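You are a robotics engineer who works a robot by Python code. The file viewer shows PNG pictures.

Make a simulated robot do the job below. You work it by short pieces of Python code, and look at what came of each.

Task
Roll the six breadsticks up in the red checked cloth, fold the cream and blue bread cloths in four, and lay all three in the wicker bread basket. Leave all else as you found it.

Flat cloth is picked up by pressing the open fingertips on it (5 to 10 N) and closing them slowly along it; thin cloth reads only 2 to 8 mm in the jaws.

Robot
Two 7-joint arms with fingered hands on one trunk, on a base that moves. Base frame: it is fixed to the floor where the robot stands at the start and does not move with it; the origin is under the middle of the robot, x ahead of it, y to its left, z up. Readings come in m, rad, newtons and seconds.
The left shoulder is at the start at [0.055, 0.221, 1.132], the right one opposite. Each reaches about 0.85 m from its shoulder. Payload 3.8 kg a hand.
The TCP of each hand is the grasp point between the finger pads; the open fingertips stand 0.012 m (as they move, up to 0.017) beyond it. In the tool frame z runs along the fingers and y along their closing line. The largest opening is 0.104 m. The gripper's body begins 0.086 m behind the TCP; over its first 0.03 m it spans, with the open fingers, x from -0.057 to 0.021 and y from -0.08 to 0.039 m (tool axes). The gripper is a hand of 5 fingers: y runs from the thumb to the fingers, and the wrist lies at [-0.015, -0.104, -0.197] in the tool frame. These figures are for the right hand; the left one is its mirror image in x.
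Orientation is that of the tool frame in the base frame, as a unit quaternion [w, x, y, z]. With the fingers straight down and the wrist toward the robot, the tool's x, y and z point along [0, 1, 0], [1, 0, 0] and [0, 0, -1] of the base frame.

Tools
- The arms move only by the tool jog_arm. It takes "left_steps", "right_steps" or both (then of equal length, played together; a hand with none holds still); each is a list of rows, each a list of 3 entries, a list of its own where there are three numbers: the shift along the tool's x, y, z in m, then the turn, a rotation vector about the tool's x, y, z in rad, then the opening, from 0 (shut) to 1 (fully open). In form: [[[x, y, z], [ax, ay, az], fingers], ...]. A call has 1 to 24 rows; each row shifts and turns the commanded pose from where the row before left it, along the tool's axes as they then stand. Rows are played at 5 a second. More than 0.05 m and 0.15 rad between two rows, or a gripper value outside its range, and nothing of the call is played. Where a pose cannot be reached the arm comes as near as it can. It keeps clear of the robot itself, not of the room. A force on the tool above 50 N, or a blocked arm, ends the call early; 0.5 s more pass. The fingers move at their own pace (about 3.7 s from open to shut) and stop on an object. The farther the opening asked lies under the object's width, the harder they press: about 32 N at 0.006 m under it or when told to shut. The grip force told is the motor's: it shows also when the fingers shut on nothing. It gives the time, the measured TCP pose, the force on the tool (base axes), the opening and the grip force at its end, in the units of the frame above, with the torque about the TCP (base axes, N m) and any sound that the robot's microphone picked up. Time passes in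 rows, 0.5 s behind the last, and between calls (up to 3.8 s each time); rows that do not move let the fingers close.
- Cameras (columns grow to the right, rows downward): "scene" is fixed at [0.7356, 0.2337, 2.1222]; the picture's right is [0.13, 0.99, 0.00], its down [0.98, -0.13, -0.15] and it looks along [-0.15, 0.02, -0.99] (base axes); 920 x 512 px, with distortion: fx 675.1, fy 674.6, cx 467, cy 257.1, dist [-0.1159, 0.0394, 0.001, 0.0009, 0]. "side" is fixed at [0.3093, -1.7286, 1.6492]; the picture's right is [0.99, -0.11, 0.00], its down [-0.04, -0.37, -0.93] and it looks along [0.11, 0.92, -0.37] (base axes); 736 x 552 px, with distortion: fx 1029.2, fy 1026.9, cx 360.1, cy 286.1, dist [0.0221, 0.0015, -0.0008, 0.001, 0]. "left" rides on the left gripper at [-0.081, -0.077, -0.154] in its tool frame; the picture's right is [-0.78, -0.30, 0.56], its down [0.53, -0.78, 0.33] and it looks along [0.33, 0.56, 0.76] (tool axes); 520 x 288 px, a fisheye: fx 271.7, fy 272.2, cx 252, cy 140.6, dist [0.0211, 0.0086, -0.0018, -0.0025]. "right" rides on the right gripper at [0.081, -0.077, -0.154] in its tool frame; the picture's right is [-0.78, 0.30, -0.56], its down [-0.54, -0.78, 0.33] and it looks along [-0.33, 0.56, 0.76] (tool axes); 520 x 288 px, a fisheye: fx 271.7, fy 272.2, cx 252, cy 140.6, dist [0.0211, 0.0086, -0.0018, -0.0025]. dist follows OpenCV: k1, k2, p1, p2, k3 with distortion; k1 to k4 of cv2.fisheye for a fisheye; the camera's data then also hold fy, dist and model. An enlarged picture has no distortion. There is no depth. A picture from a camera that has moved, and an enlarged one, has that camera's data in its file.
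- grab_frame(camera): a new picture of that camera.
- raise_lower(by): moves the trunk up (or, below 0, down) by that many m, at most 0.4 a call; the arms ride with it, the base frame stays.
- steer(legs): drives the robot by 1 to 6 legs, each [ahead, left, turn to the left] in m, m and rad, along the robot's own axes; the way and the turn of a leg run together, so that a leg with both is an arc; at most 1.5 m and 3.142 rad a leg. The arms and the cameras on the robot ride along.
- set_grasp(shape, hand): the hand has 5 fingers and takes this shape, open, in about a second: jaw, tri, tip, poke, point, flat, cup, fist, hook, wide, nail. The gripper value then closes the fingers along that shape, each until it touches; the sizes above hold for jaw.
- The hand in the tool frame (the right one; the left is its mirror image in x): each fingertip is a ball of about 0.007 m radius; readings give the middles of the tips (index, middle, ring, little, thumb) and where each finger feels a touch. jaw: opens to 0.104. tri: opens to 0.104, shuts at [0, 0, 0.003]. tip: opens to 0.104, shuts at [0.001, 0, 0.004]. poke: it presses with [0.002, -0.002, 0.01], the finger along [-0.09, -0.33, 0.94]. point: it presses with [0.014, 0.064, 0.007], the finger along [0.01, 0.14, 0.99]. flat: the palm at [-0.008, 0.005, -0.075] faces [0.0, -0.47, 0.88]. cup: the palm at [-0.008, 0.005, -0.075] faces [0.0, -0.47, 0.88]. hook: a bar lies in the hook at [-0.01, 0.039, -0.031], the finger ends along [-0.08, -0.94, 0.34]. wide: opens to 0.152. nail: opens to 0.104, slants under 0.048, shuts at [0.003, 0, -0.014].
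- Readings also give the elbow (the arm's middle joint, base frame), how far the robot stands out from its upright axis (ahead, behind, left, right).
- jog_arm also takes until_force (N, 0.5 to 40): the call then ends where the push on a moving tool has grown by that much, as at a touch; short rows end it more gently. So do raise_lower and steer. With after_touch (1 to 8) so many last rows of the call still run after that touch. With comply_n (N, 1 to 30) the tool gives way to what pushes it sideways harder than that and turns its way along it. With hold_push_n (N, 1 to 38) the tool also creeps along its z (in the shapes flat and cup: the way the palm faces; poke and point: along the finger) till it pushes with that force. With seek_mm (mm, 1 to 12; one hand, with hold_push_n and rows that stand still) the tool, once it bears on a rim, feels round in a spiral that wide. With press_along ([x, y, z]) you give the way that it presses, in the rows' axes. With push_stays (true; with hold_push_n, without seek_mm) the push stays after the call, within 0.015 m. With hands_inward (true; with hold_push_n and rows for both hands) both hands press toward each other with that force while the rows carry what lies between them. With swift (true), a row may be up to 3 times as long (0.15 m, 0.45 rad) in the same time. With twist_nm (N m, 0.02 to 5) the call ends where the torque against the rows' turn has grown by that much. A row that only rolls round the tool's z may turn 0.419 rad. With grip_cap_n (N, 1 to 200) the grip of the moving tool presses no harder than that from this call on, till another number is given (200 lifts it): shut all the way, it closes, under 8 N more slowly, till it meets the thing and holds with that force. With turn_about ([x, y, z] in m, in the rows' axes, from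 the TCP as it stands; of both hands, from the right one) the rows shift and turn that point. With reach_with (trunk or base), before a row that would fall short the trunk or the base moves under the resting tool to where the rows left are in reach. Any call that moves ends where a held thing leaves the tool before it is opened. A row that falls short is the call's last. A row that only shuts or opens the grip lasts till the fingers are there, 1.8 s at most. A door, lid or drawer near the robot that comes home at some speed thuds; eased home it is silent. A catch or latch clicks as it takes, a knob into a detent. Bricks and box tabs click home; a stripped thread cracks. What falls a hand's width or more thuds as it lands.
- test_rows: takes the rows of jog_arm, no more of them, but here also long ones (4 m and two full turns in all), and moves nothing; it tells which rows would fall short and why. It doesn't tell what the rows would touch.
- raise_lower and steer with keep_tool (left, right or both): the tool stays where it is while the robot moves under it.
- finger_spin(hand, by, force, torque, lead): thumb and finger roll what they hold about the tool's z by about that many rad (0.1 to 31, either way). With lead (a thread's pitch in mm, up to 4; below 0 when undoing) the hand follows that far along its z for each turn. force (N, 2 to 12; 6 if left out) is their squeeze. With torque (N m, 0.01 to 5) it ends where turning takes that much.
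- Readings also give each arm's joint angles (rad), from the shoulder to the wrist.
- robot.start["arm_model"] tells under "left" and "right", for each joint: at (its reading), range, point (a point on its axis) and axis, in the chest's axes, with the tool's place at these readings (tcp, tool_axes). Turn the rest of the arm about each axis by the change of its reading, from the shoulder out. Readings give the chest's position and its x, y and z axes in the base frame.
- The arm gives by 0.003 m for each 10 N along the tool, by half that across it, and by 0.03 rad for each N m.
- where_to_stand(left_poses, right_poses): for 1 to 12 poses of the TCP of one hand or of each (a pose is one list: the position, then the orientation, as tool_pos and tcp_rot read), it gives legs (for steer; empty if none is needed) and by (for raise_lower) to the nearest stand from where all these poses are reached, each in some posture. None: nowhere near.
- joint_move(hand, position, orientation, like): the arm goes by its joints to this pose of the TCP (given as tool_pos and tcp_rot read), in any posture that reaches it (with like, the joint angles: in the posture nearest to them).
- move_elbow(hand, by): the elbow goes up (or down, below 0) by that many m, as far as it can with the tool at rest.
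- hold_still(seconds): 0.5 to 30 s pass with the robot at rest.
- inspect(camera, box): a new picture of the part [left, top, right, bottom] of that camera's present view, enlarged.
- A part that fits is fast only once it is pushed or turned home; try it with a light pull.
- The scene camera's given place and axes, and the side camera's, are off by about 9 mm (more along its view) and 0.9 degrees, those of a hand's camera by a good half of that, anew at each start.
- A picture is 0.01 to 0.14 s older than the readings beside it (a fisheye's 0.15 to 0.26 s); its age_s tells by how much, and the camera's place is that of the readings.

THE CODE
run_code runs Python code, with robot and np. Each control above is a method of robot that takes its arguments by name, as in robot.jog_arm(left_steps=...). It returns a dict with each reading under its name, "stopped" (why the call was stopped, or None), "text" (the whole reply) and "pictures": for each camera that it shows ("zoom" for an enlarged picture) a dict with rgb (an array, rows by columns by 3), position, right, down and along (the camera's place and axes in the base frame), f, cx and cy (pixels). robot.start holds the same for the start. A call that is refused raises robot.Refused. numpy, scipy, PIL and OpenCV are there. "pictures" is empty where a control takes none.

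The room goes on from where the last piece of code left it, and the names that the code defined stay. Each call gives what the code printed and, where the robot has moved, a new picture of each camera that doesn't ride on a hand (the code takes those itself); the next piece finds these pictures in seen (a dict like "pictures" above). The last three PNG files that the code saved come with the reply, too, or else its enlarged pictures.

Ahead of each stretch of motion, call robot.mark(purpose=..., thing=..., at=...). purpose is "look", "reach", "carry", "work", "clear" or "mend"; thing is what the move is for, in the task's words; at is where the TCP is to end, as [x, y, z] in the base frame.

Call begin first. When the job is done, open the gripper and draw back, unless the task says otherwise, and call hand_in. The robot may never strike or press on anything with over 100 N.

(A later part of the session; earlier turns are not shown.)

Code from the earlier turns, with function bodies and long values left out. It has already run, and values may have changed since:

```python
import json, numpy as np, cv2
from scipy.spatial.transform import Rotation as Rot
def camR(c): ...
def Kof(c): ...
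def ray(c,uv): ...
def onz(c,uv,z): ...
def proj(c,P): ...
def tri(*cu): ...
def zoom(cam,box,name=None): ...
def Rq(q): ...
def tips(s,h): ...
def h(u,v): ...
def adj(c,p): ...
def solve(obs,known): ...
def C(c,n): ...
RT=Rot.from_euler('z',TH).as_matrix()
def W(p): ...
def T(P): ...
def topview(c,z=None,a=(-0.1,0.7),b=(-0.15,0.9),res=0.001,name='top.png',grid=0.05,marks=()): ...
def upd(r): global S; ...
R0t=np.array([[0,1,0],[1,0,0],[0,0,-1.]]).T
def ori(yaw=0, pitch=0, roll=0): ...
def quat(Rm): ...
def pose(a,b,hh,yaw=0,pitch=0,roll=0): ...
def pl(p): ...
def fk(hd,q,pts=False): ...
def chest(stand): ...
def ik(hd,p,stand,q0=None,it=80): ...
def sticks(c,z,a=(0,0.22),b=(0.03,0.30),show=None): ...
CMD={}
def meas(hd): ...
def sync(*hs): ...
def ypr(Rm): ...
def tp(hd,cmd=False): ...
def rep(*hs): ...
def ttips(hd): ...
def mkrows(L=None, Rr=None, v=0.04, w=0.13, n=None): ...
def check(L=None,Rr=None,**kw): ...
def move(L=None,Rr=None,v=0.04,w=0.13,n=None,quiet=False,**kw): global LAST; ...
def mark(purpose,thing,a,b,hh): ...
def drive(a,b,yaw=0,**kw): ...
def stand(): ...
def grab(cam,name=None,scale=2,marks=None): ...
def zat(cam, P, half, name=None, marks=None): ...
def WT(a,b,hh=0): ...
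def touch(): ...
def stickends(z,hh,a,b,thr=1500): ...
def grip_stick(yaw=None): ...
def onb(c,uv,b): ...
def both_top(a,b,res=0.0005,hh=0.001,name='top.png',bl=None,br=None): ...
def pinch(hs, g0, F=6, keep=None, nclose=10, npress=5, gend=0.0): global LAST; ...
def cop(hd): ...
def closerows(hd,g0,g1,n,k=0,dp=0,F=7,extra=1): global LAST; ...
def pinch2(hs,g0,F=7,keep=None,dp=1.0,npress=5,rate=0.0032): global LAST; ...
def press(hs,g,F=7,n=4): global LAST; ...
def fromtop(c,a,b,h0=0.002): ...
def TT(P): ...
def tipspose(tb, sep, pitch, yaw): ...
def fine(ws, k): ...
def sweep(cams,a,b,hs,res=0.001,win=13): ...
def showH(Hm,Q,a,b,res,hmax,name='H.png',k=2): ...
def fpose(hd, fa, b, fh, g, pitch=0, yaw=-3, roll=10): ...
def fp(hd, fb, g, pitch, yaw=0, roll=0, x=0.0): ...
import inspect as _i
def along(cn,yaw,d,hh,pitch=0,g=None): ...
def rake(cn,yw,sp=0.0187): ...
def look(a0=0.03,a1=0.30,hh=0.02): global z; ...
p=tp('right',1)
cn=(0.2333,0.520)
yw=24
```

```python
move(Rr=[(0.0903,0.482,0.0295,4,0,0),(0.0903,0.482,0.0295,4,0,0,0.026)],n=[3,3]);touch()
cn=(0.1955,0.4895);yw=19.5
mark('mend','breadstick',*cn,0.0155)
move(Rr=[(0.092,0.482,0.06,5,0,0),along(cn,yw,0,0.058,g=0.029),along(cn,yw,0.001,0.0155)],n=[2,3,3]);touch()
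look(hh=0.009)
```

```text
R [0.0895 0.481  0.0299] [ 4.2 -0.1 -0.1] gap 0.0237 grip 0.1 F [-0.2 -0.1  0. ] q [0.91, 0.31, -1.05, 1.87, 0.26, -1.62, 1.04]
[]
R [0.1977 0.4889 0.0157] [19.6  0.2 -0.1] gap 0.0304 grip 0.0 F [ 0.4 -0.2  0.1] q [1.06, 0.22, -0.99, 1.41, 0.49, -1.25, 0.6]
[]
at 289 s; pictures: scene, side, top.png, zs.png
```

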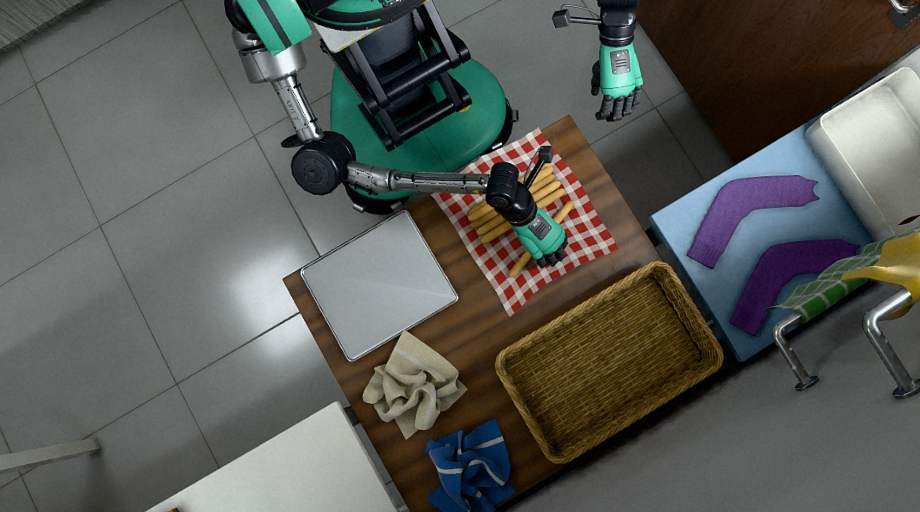

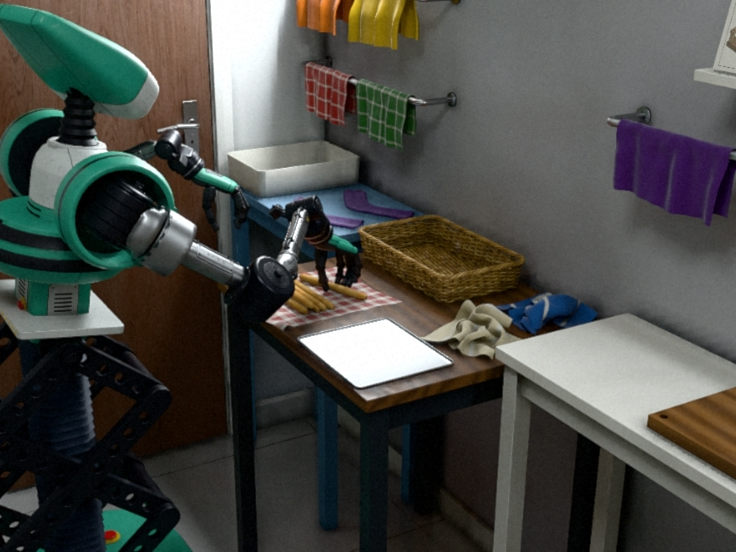

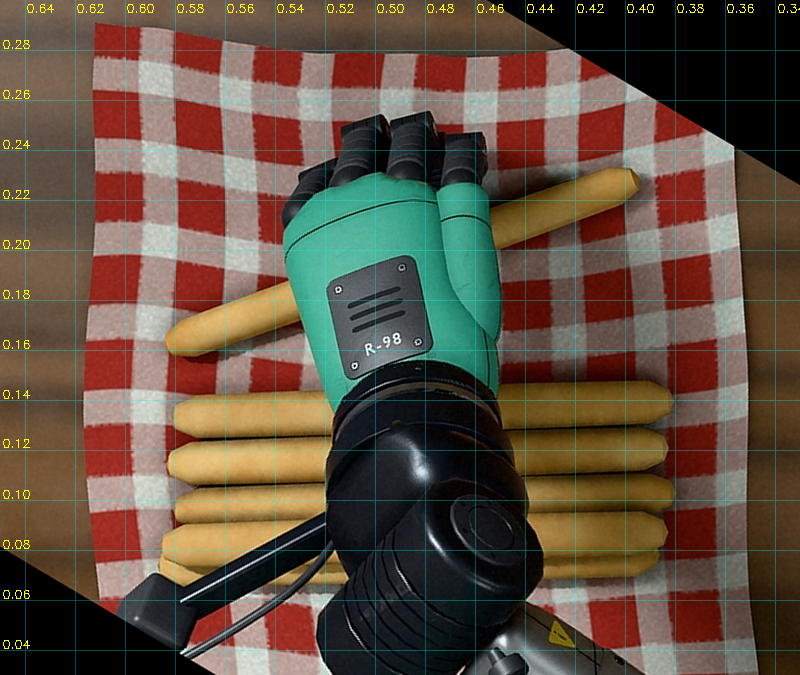

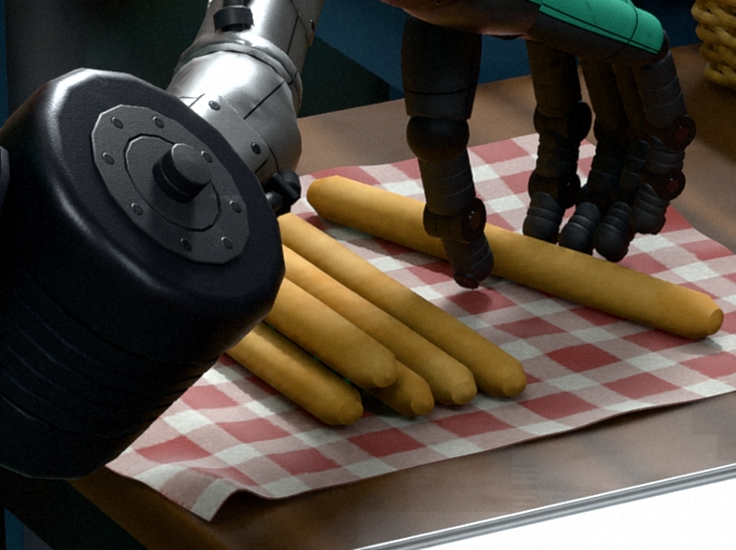

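```python
grip_stick()
mark('mend','breadstick',0.128,0.482,0.031)
move(Rr=[(0.196,0.488,0.052,18,0,0),(0.14,0.483,0.054,6,0,0),(0.128,0.481,0.042,4,0,0)],n=[2,3,2])
look(hh=0.037)
```

```text
R [0.1976 0.4894 0.0151] [19.6  0.2 -0.1] gap 0.0151 grip 5.9 F [0. 0. 0.] q [1.06, 0.22, -0.99, 1.41, 0.48, -1.25, 0.6]
['right_touch: [[0.0052, 0.0068, 0.0028], [-0.0101, 0.0046, 0.0023], [-0.0268, 0.0025, 0.0016], -, [-0.0004, -0.011, 0.0033]]']
R [0.1269 0.4807 0.0424] [ 4.3  0.4 -0.1] gap 0.0151 grip 6.2 F [ 0.2 -0.1 -0.1] q [0.98, 0.27, -1.02, 1.74, 0.32, -1.58, 0.97]
at 293 s; pictures: scene, side, top.png, zs.png
```

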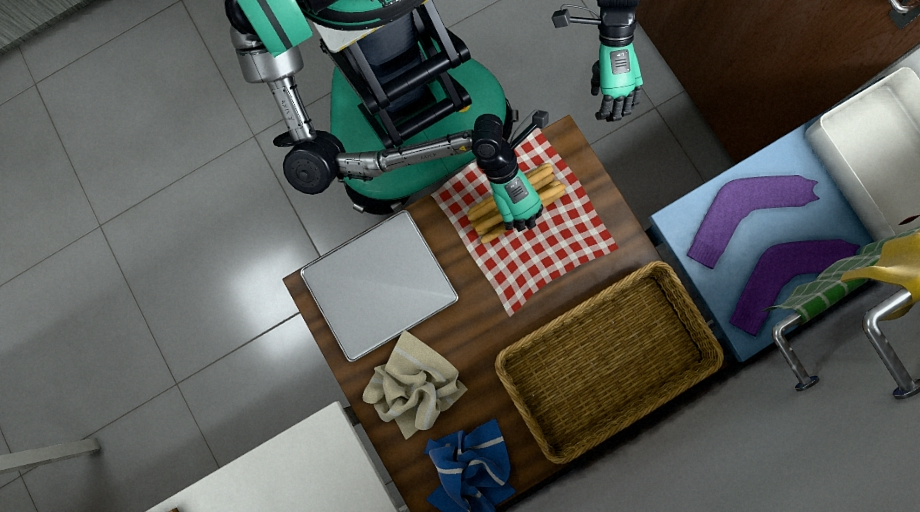

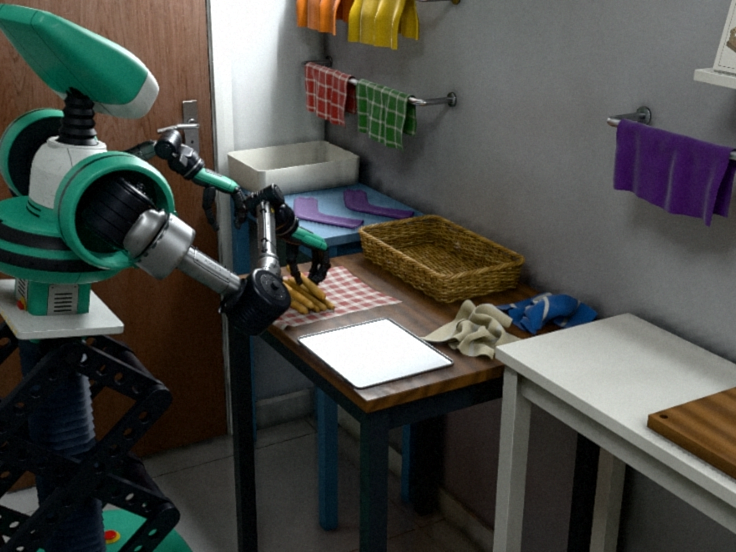

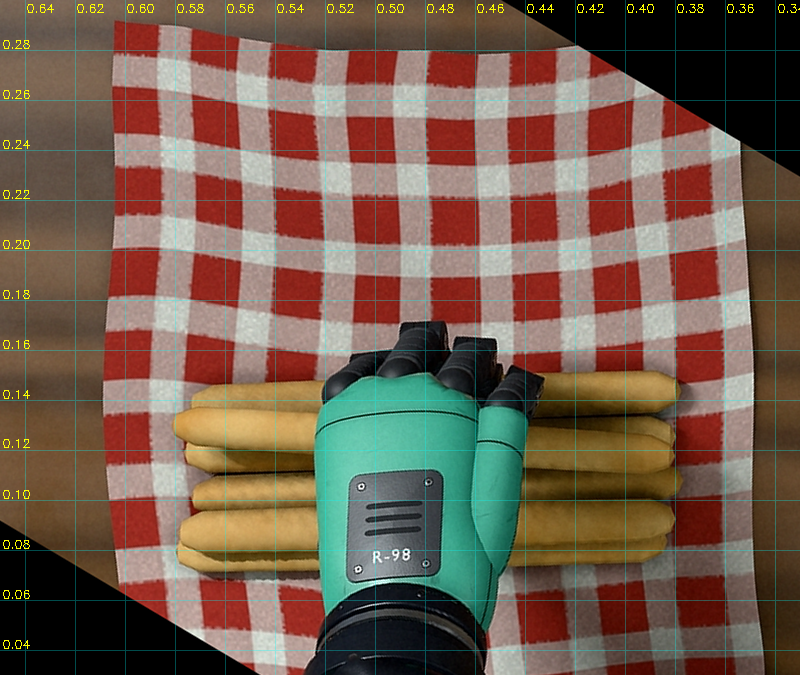

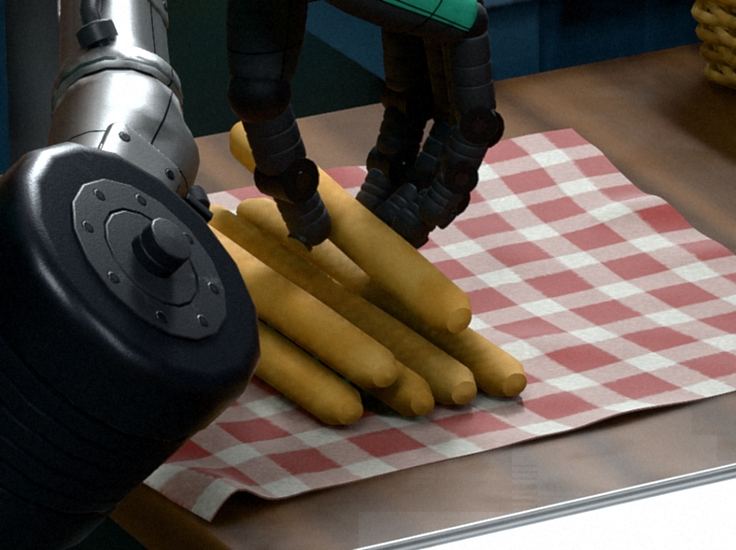

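```python
def ypr(M):  # M: rotation in table axes applied to the fingers-down pose
    y,r_,p_=Rot.from_matrix(M).as_euler('ZXY',degrees=True);return (y,p_,r_)
Rz=lambda d:Rot.from_euler('z',d,degrees=True).as_matrix()
Ry=lambda d:Rot.from_euler('y',d,degrees=True).as_matrix()
Rx=lambda d:Rot.from_euler('x',d,degrees=True).as_matrix()
M=Rz(2)@Ry(21)@Rz(7.3);o=ypr(M);print(o,np.abs(ori(*o)-RT@M@R0t).max())
print((RT.T@ori(90,30,0)).round(2))
```

```text
(np.float64(8.819863653081436), np.float64(20.844461582007426), np.float64(2.6099164076138974)) 2.220446049250313e-16
[[-1.    0.   -0.  ]
 [ 0.    0.87 -0.5 ]
 [ 0.   -0.5  -0.87]]
at 293 s; pictures: none, as the robot has not moved
```

```python
mark('mend','breadstick',0.117,0.481,0.034)
move(Rr=[(0.1175,0.481,0.041,*o),(0.117,0.481,0.034,*o)],n=[3,2]);touch()
look(hh=0.03)
```

```text
R [0.1168 0.4805 0.0344] [ -56.9 -177.1  -20.8] gap 0.0151 grip 6.2 F [ 0.   0.  -0.1] q [1.13, 0.22, -1.02, 1.48, 0.75, -1.63, 0.83]
['right_touch: [[0.006, 0.0071, 0.002], [-0.0099, 0.0042, 0.0034], [-0.0276, 0.0027, 0.0004], -, [-0.0003, -0.0118, 0.0027]]']
at 295 s; pictures: scene, side, top.png, zs.png
```

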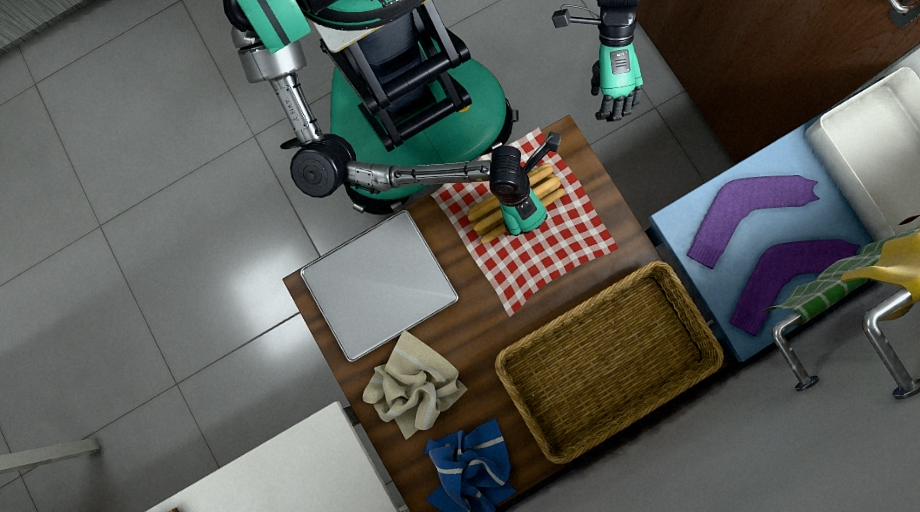

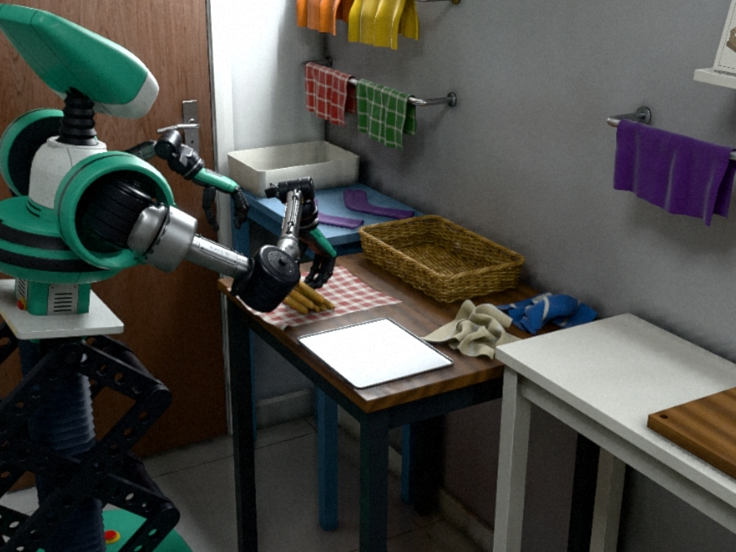

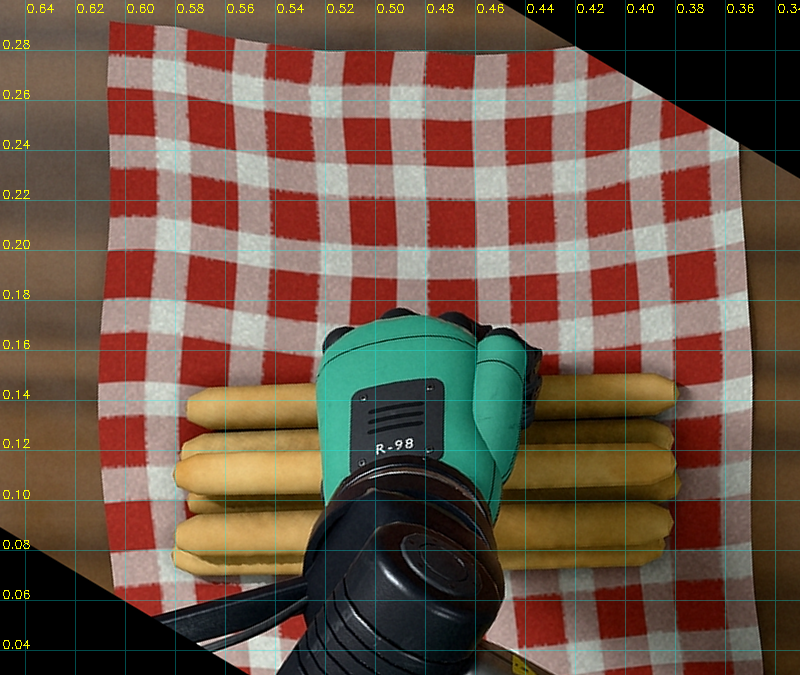

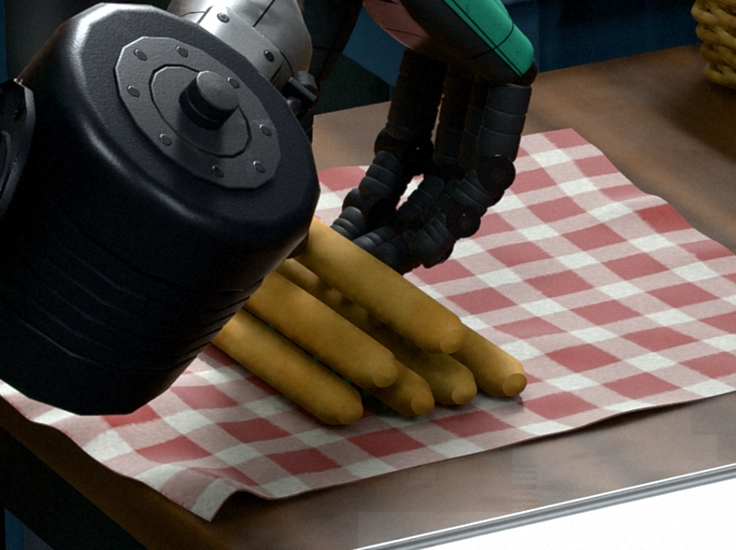

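```python
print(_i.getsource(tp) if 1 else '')
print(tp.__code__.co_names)
ypr_t=ypr
def ypr(R):
    y,r_,p_=Rot.from_matrix(RT.T@R@R0t.T).as_euler('ZXY',degrees=True);return np.array([y,p_,r_])
rep('right')
```

```text
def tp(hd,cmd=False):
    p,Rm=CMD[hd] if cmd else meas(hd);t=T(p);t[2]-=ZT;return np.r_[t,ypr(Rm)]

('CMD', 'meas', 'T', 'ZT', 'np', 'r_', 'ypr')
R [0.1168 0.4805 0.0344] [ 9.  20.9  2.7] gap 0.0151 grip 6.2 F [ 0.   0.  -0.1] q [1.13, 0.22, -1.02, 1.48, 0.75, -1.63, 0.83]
at 295 s; pictures: none, as the robot has not moved
```

```python
o2=(o[0]+0.5,o[1],o[2]+1.5)
move(Rr=[(0.1165,0.481,0.033,*o2),(0.1165,0.481,0.0335,*o2,0.023)],n=[1,3]);touch()
move(Rr=[(0.124,0.481,0.058,7,15,2),(0.148,0.481,0.05,2,0,0,0.029)],n=[2,3])
look(hh=0.009)
```

```text
R [0.1154 0.4808 0.0332] [ 9.5 20.9  4.1] gap 0.0224 grip 0.1 F [-0.   0.2  1. ] q [1.12, 0.24, -1.0, 1.49, 0.76, -1.61, 0.82]
['right_touch: [-, [-0.0104, 0.0199, 0.0103], -, -, -]']
R [0.1469 0.4805 0.0507] [ 2.4  0.2 -0.1] gap 0.0289 grip 0.0 F [ 0.2 -0.3 -0.1] q [1.11, 0.29, -1.1, 1.67, 0.41, -1.54, 1.05]
at 298 s; pictures: scene, side, top.png, zs.png
```

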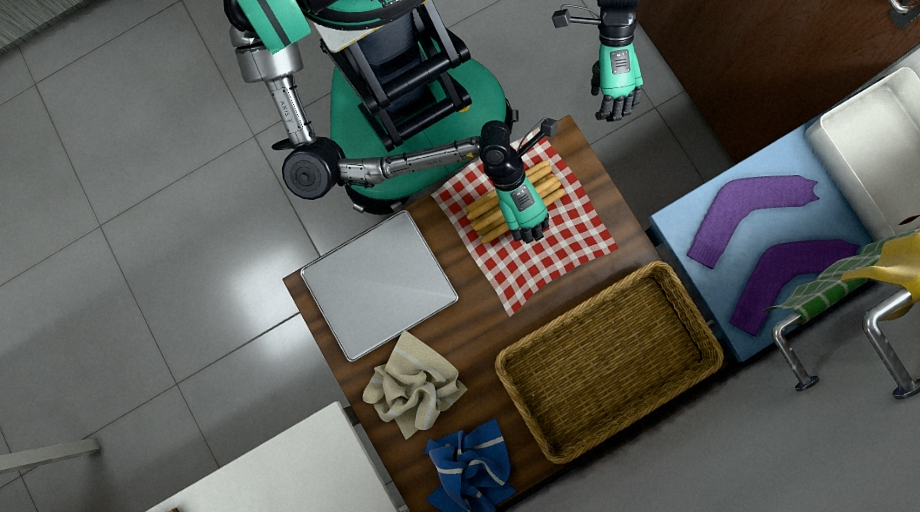

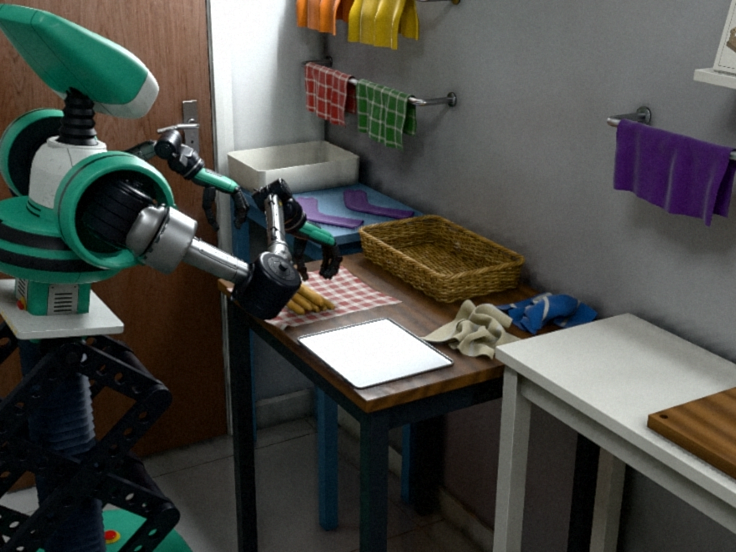

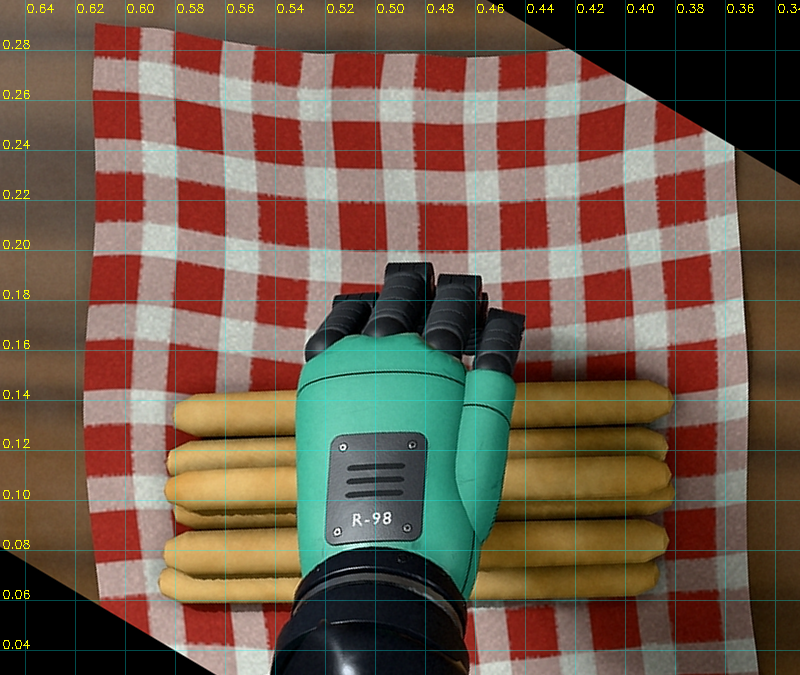

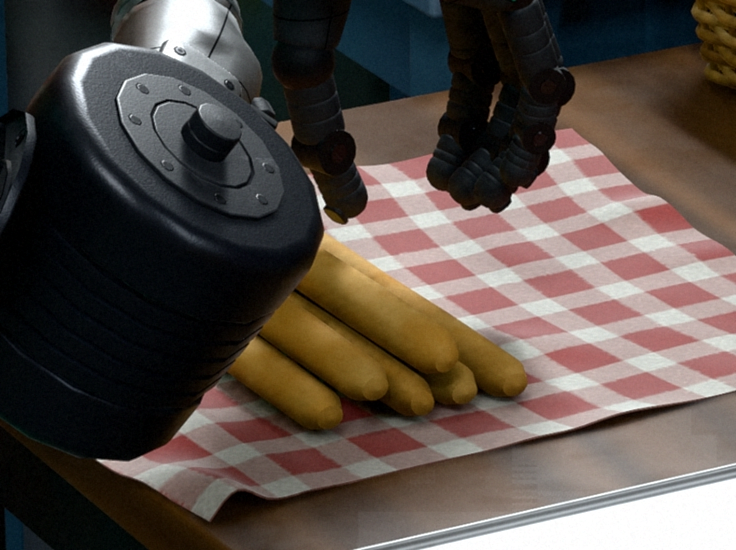

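```python
mark('mend','breadsticks',0.102,0.488,0.015)
F_=lambda a,hh,g,pt:fp('right',(a,0.488,hh),g,pt,-1)
move(Rr=[F_(0.150,0.052,0.055,2),F_(0.129,0.044,0.081,4),F_(0.129,0.0235,0.081,4),F_(0.137,0.021,0.081,4),F_(0.143,0.0165,0.081,2),F_(0.139,0.0115,0.077,0),F_(0.1365,0.011,0.055,0)],n=[5,5,2,2,2,2,7],grip_cap_n=3);touch()
look(hh=0.009)
r=zat('right',WT(0.10,0.49,0.01),130,'right.png')
```

```text
OFF right 0.0109 0.029
R [0.1031 0.4888 0.0258] [-0.8 -1.6  0.3] gap 0.0551 grip 0.1 F [ 1.7  0.8 17.1] q [1.03, 0.3, -1.17, 1.8, 0.3, -1.61, 1.2]
['right_touch: [[0.0095, 0.039, 0.0114], [-0.0082, 0.0296, 0.0097], -, -, [0.0003, -0.0309, 0.0091]]']
at 305 s; pictures: scene, side, top.png, zs.png, right.png
```

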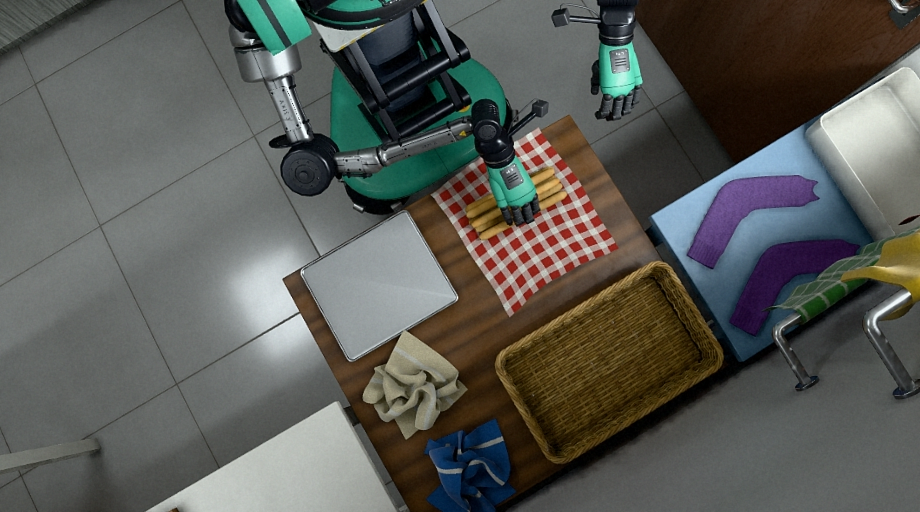

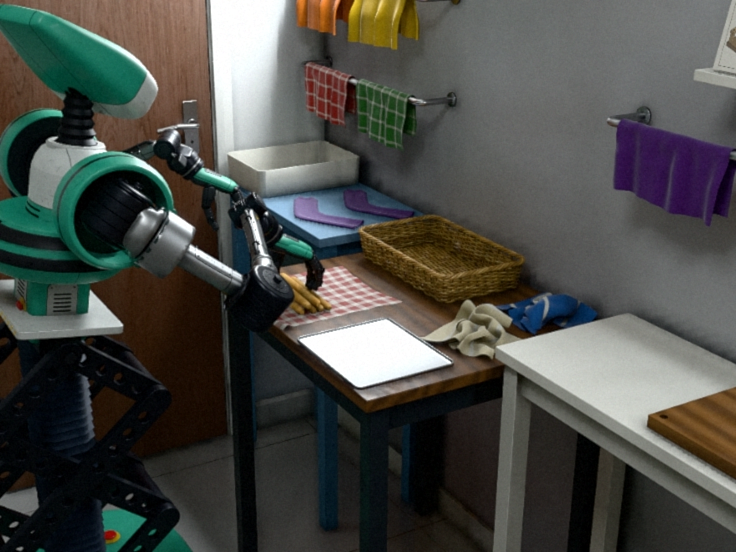

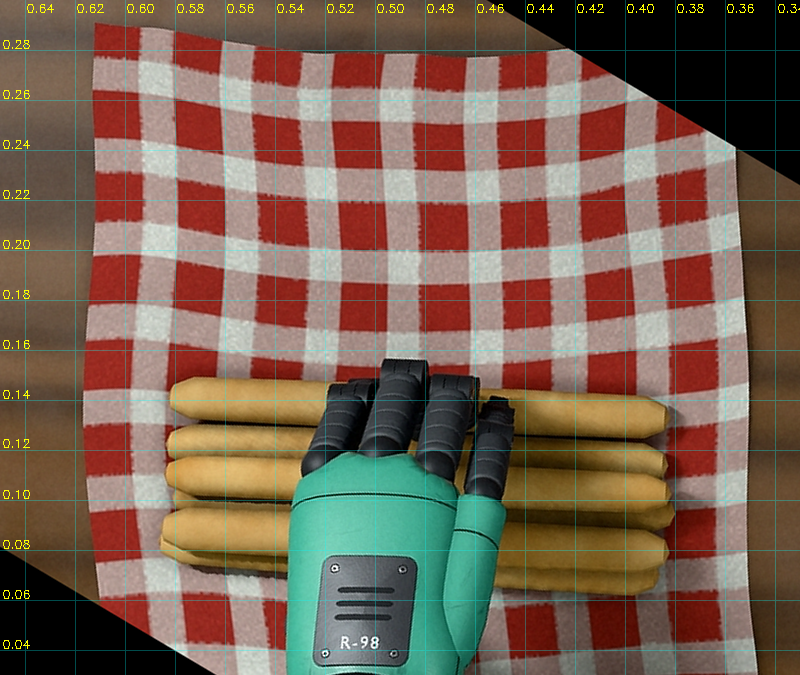

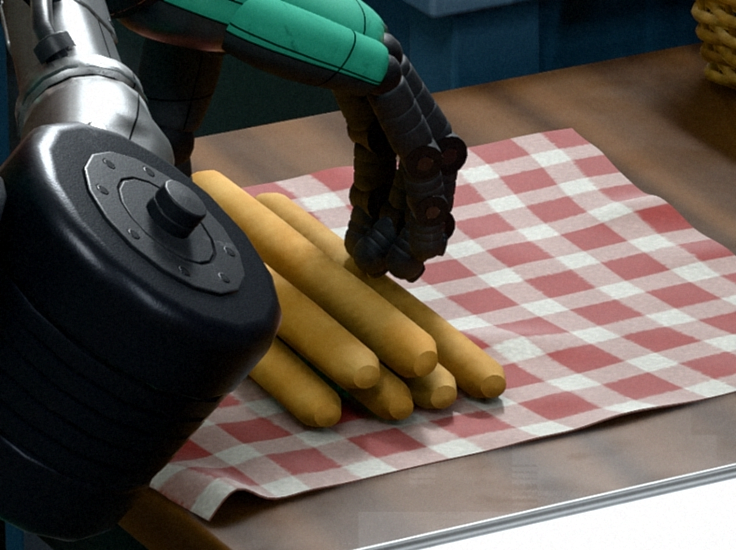

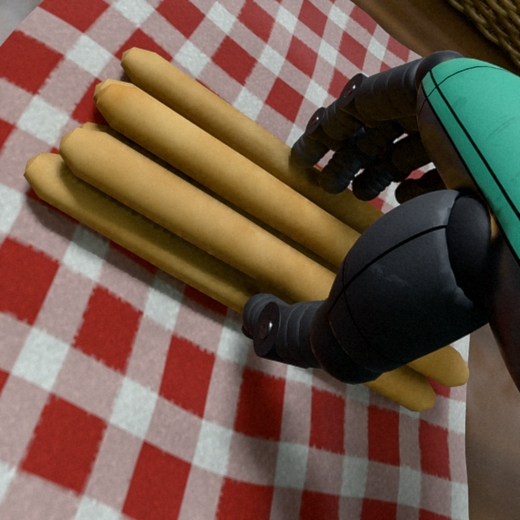

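```python
w0=F_(0.1365,0.011,0.055,0);CMD['right']=pose(*w0[:6])
mark('mend','breadstick',0.158,0.483,0.0155)
TB=lambda a,hh,pt,g=0.029:tipspose((a,0.483,hh),g+0.014,pt,-1)
move(Rr=[(w0[0],0.488,0.03,-1,0,0,0.057),(0.104,0.487,0.052,-1,3,0,0.056),TB(0.131,0.045,12),TB(0.131,0.0228,12)],n=[1,2,6,3]);touch();print(ttips('right'))
look(hh=0.009)
r=zat('right',WT(0.13,0.49,0.01),130,'right.png')
```

```text
R [0.152  0.4822 0.0215] [-0.6 12.1 -0.1] gap 0.0296 grip 0.0 F [-0.2 -0.1  0.8] q [1.13, 0.18, -1.05, 1.44, 0.54, -1.58, 0.99]
['right_touch: [-, -, -, -, [0.0003, -0.0208, 0.0089]]']
[[0.1723 0.4884 0.0135]
 [0.1724 0.4707 0.0134]
 [0.1725 0.4552 0.0176]
 [0.1775 0.4384 0.0279]
 [0.1285 0.483  0.0236]]
at 308 s; pictures: scene, side, top.png, zs.png, right.png
```

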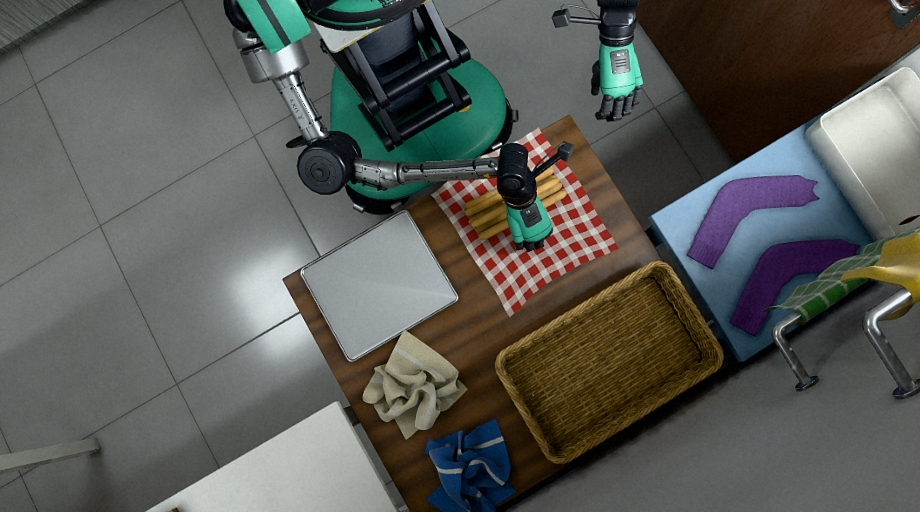

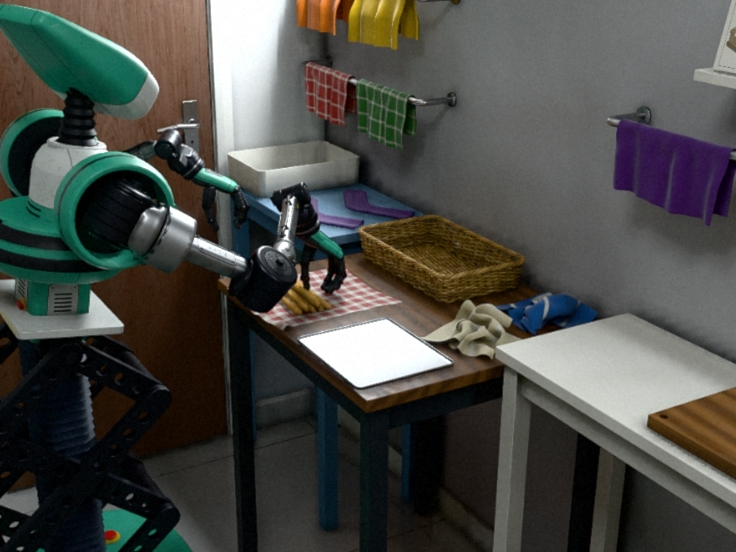

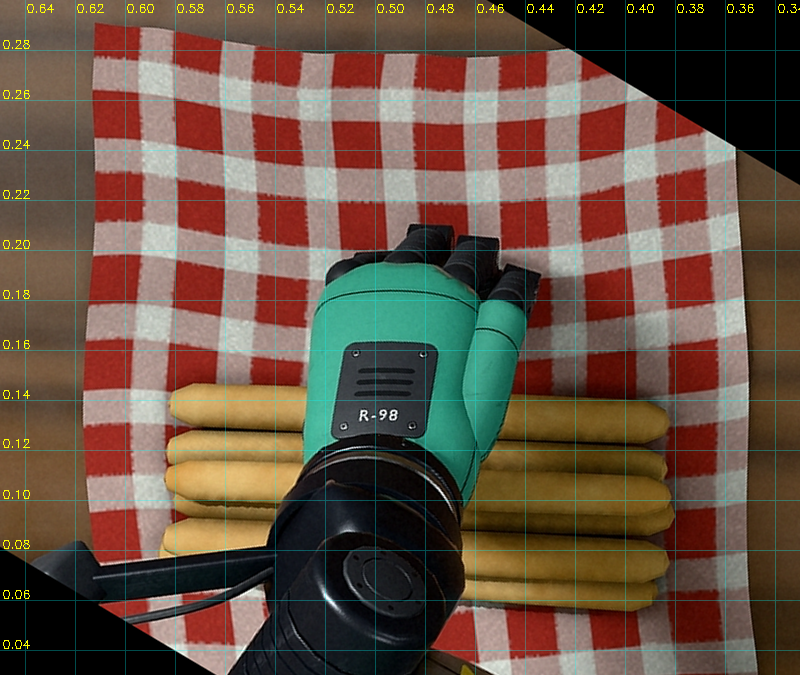

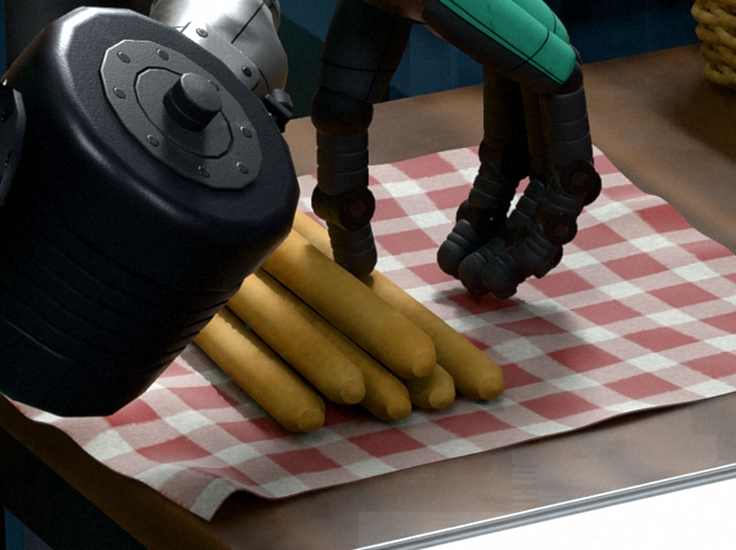

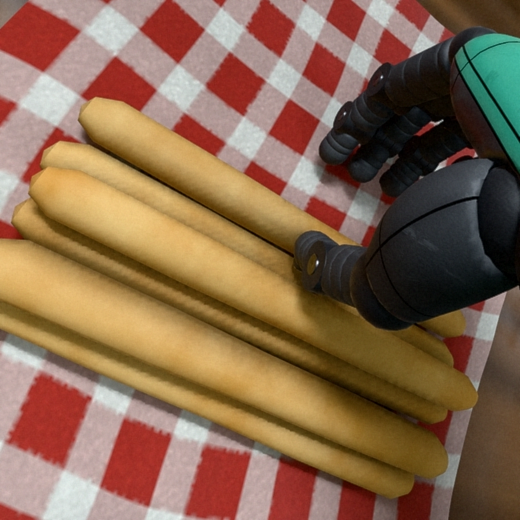

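```python
move(Rr=[TB(0.139,0.0212,9),TB(0.147,0.019,5),TB(0.150,0.018,3)],n=[1,1,1]);touch();print(ttips('right'))
look(hh=0.009)
```

```text
R [0.1708 0.4825 0.0194] [-0.6  3.4 -0.2] gap 0.0289 grip 0.0 F [-0.1 -0.3  0.1] q [1.12, 0.22, -1.11, 1.48, 0.42, -1.48, 1.05]
['right_touch: [-, -, -, -, [0.0006, -0.0159, 0.0083]]']
[[0.1921 0.4887 0.0145]
 [0.1922 0.471  0.0145]
 [0.1917 0.4555 0.0187]
 [0.1951 0.4387 0.0297]
 [0.1483 0.4832 0.0177]]
at 310 s; pictures: scene, side, top.png, zs.png
```

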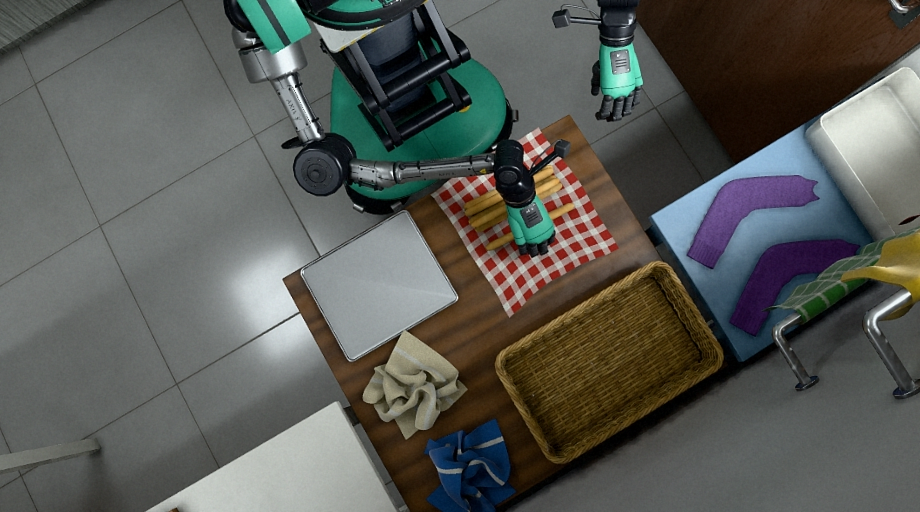

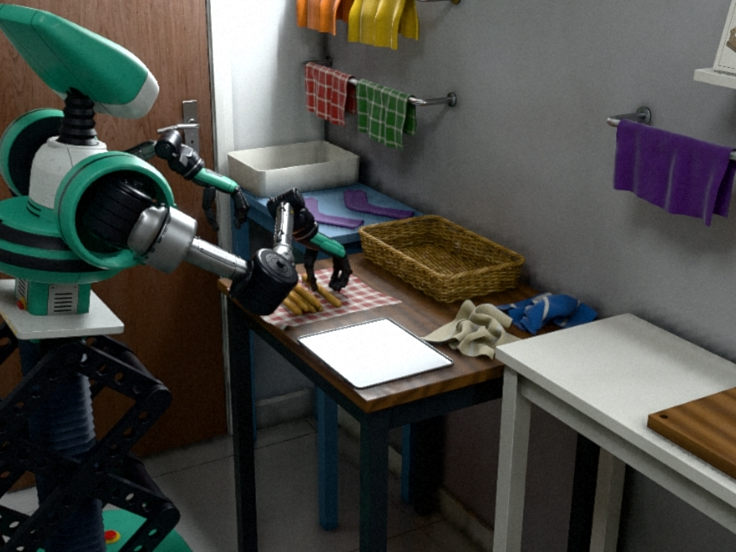

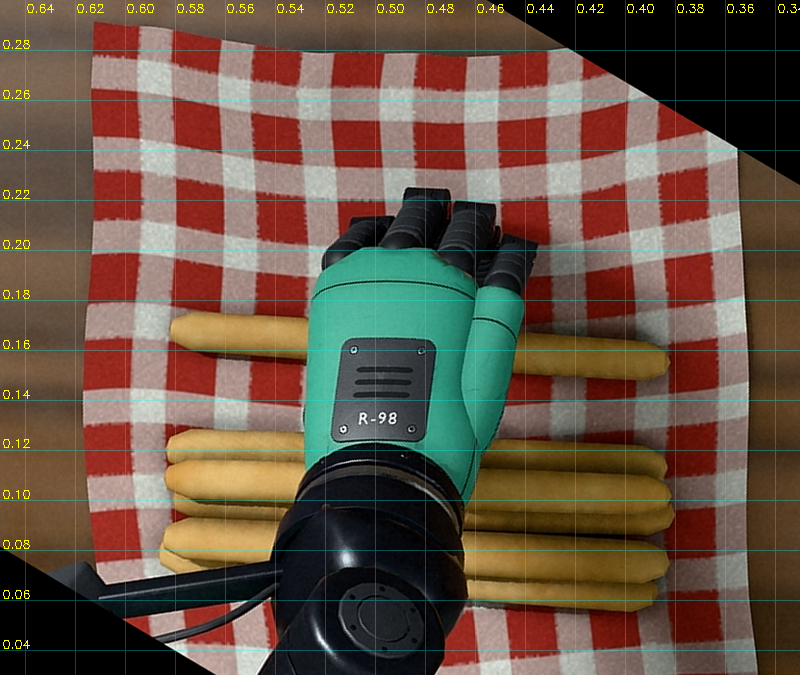

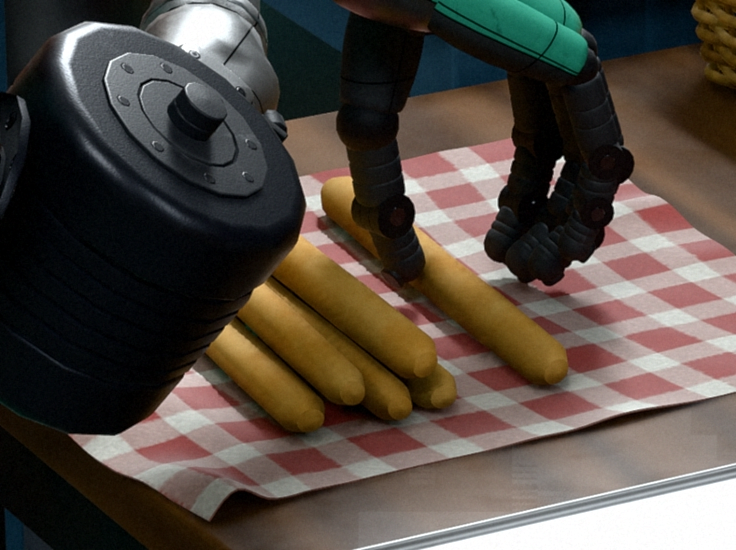

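```python
mark('mend','breadsticks',0.103,0.488,0.015)
F_=lambda a,hh,g,pt=0,yw=-2:fp('right',(a,0.488,hh),g,pt,yw)
move(Rr=[TB(0.147,0.05,2,0.034),F_(0.1405,0.046,0.082),F_(0.1405,0.0112,0.082),F_(0.138,0.0108,0.0545)],n=[2,9,4,9],grip_cap_n=4);touch()
look(hh=0.009)
r=zat('right',WT(0.10,0.49,0.01),130,'right.png')
```

```text
R [0.1029 0.4883 0.0143] [-1.7  0.2 -0.4] gap 0.0551 grip 0.0 F [-0.2 -0.1 -0.3] q [1.03, 0.29, -1.19, 1.77, 0.31, -1.61, 1.22]
['right_touch: [-, -, -, -, [-0.0002, -0.0282, 0.0027]]']
at 316 s; pictures: scene, side, top.png, zs.png, right.png
```

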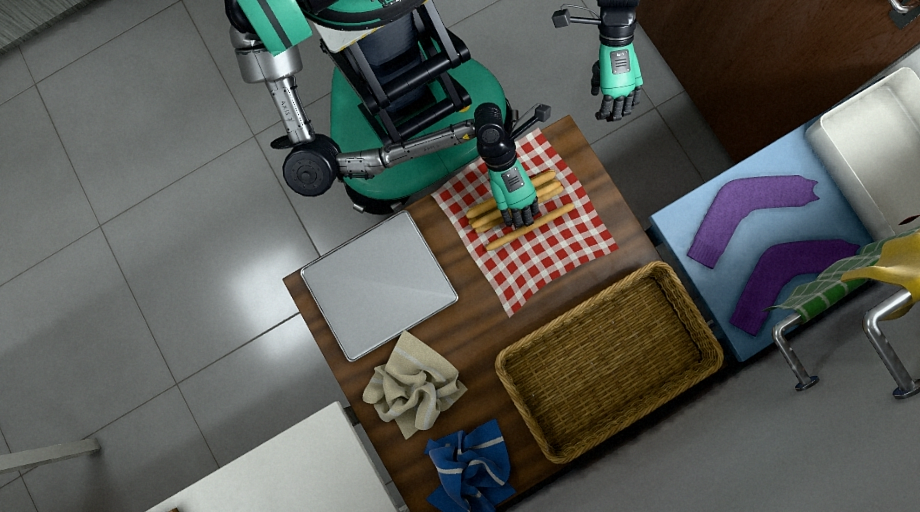

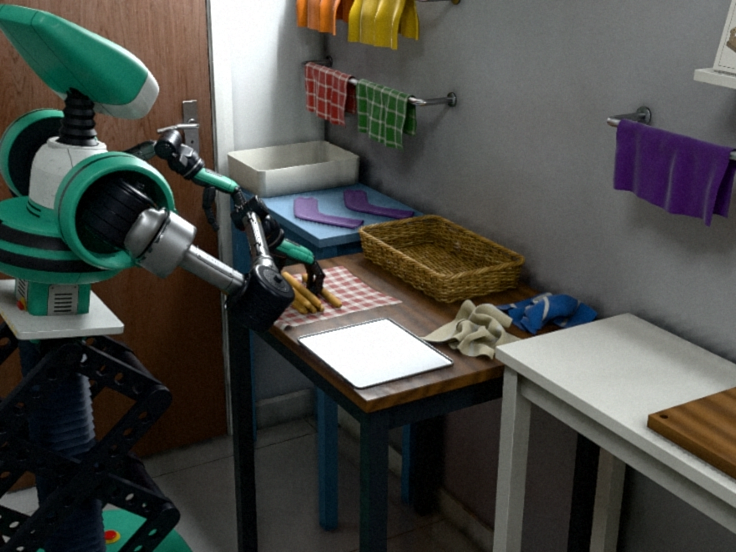

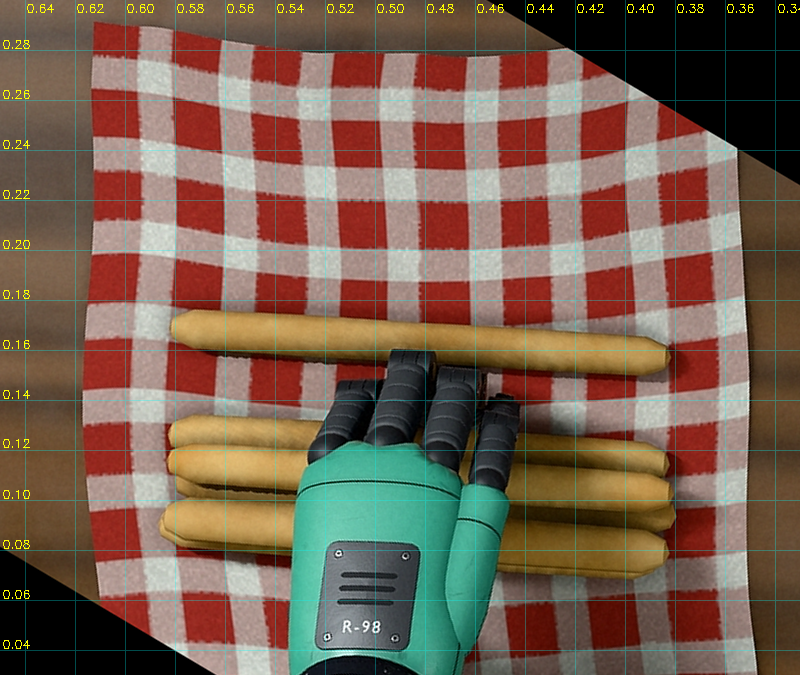

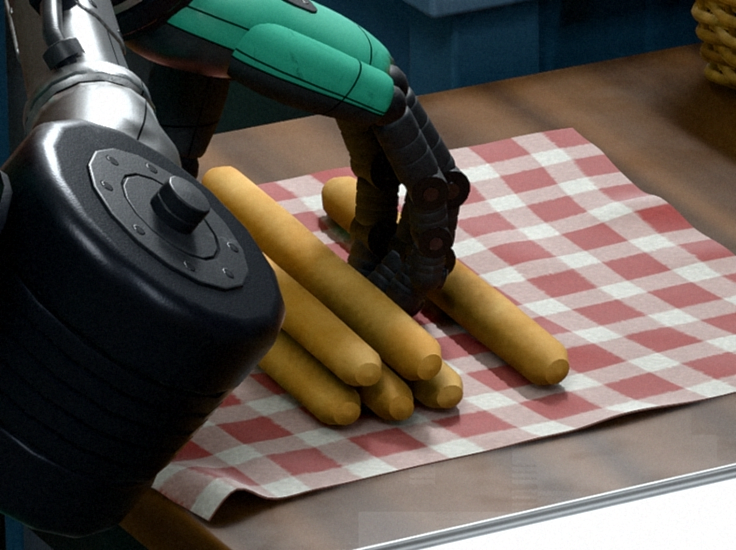

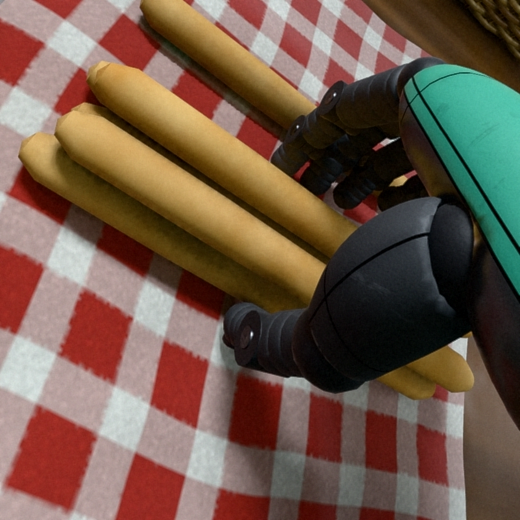

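```python
move(Rr=[F_(0.1365,0.0108,0.0512,0,0)],n=[4]);touch()
look(hh=0.009)
```

```text
R [0.103  0.4875 0.0147] [ 0.2  0.2 -0.4] gap 0.0525 grip 0.2 F [ 0.  -0.2 -0.2] q [1.03, 0.31, -1.19, 1.78, 0.32, -1.59, 1.19]
['right_touch: [[0.0057, 0.0269, 0.0038], -, -, -, [0.0002, -0.0283, 0.0032]]']
at 318 s; pictures: scene, side, top.png, zs.png
```

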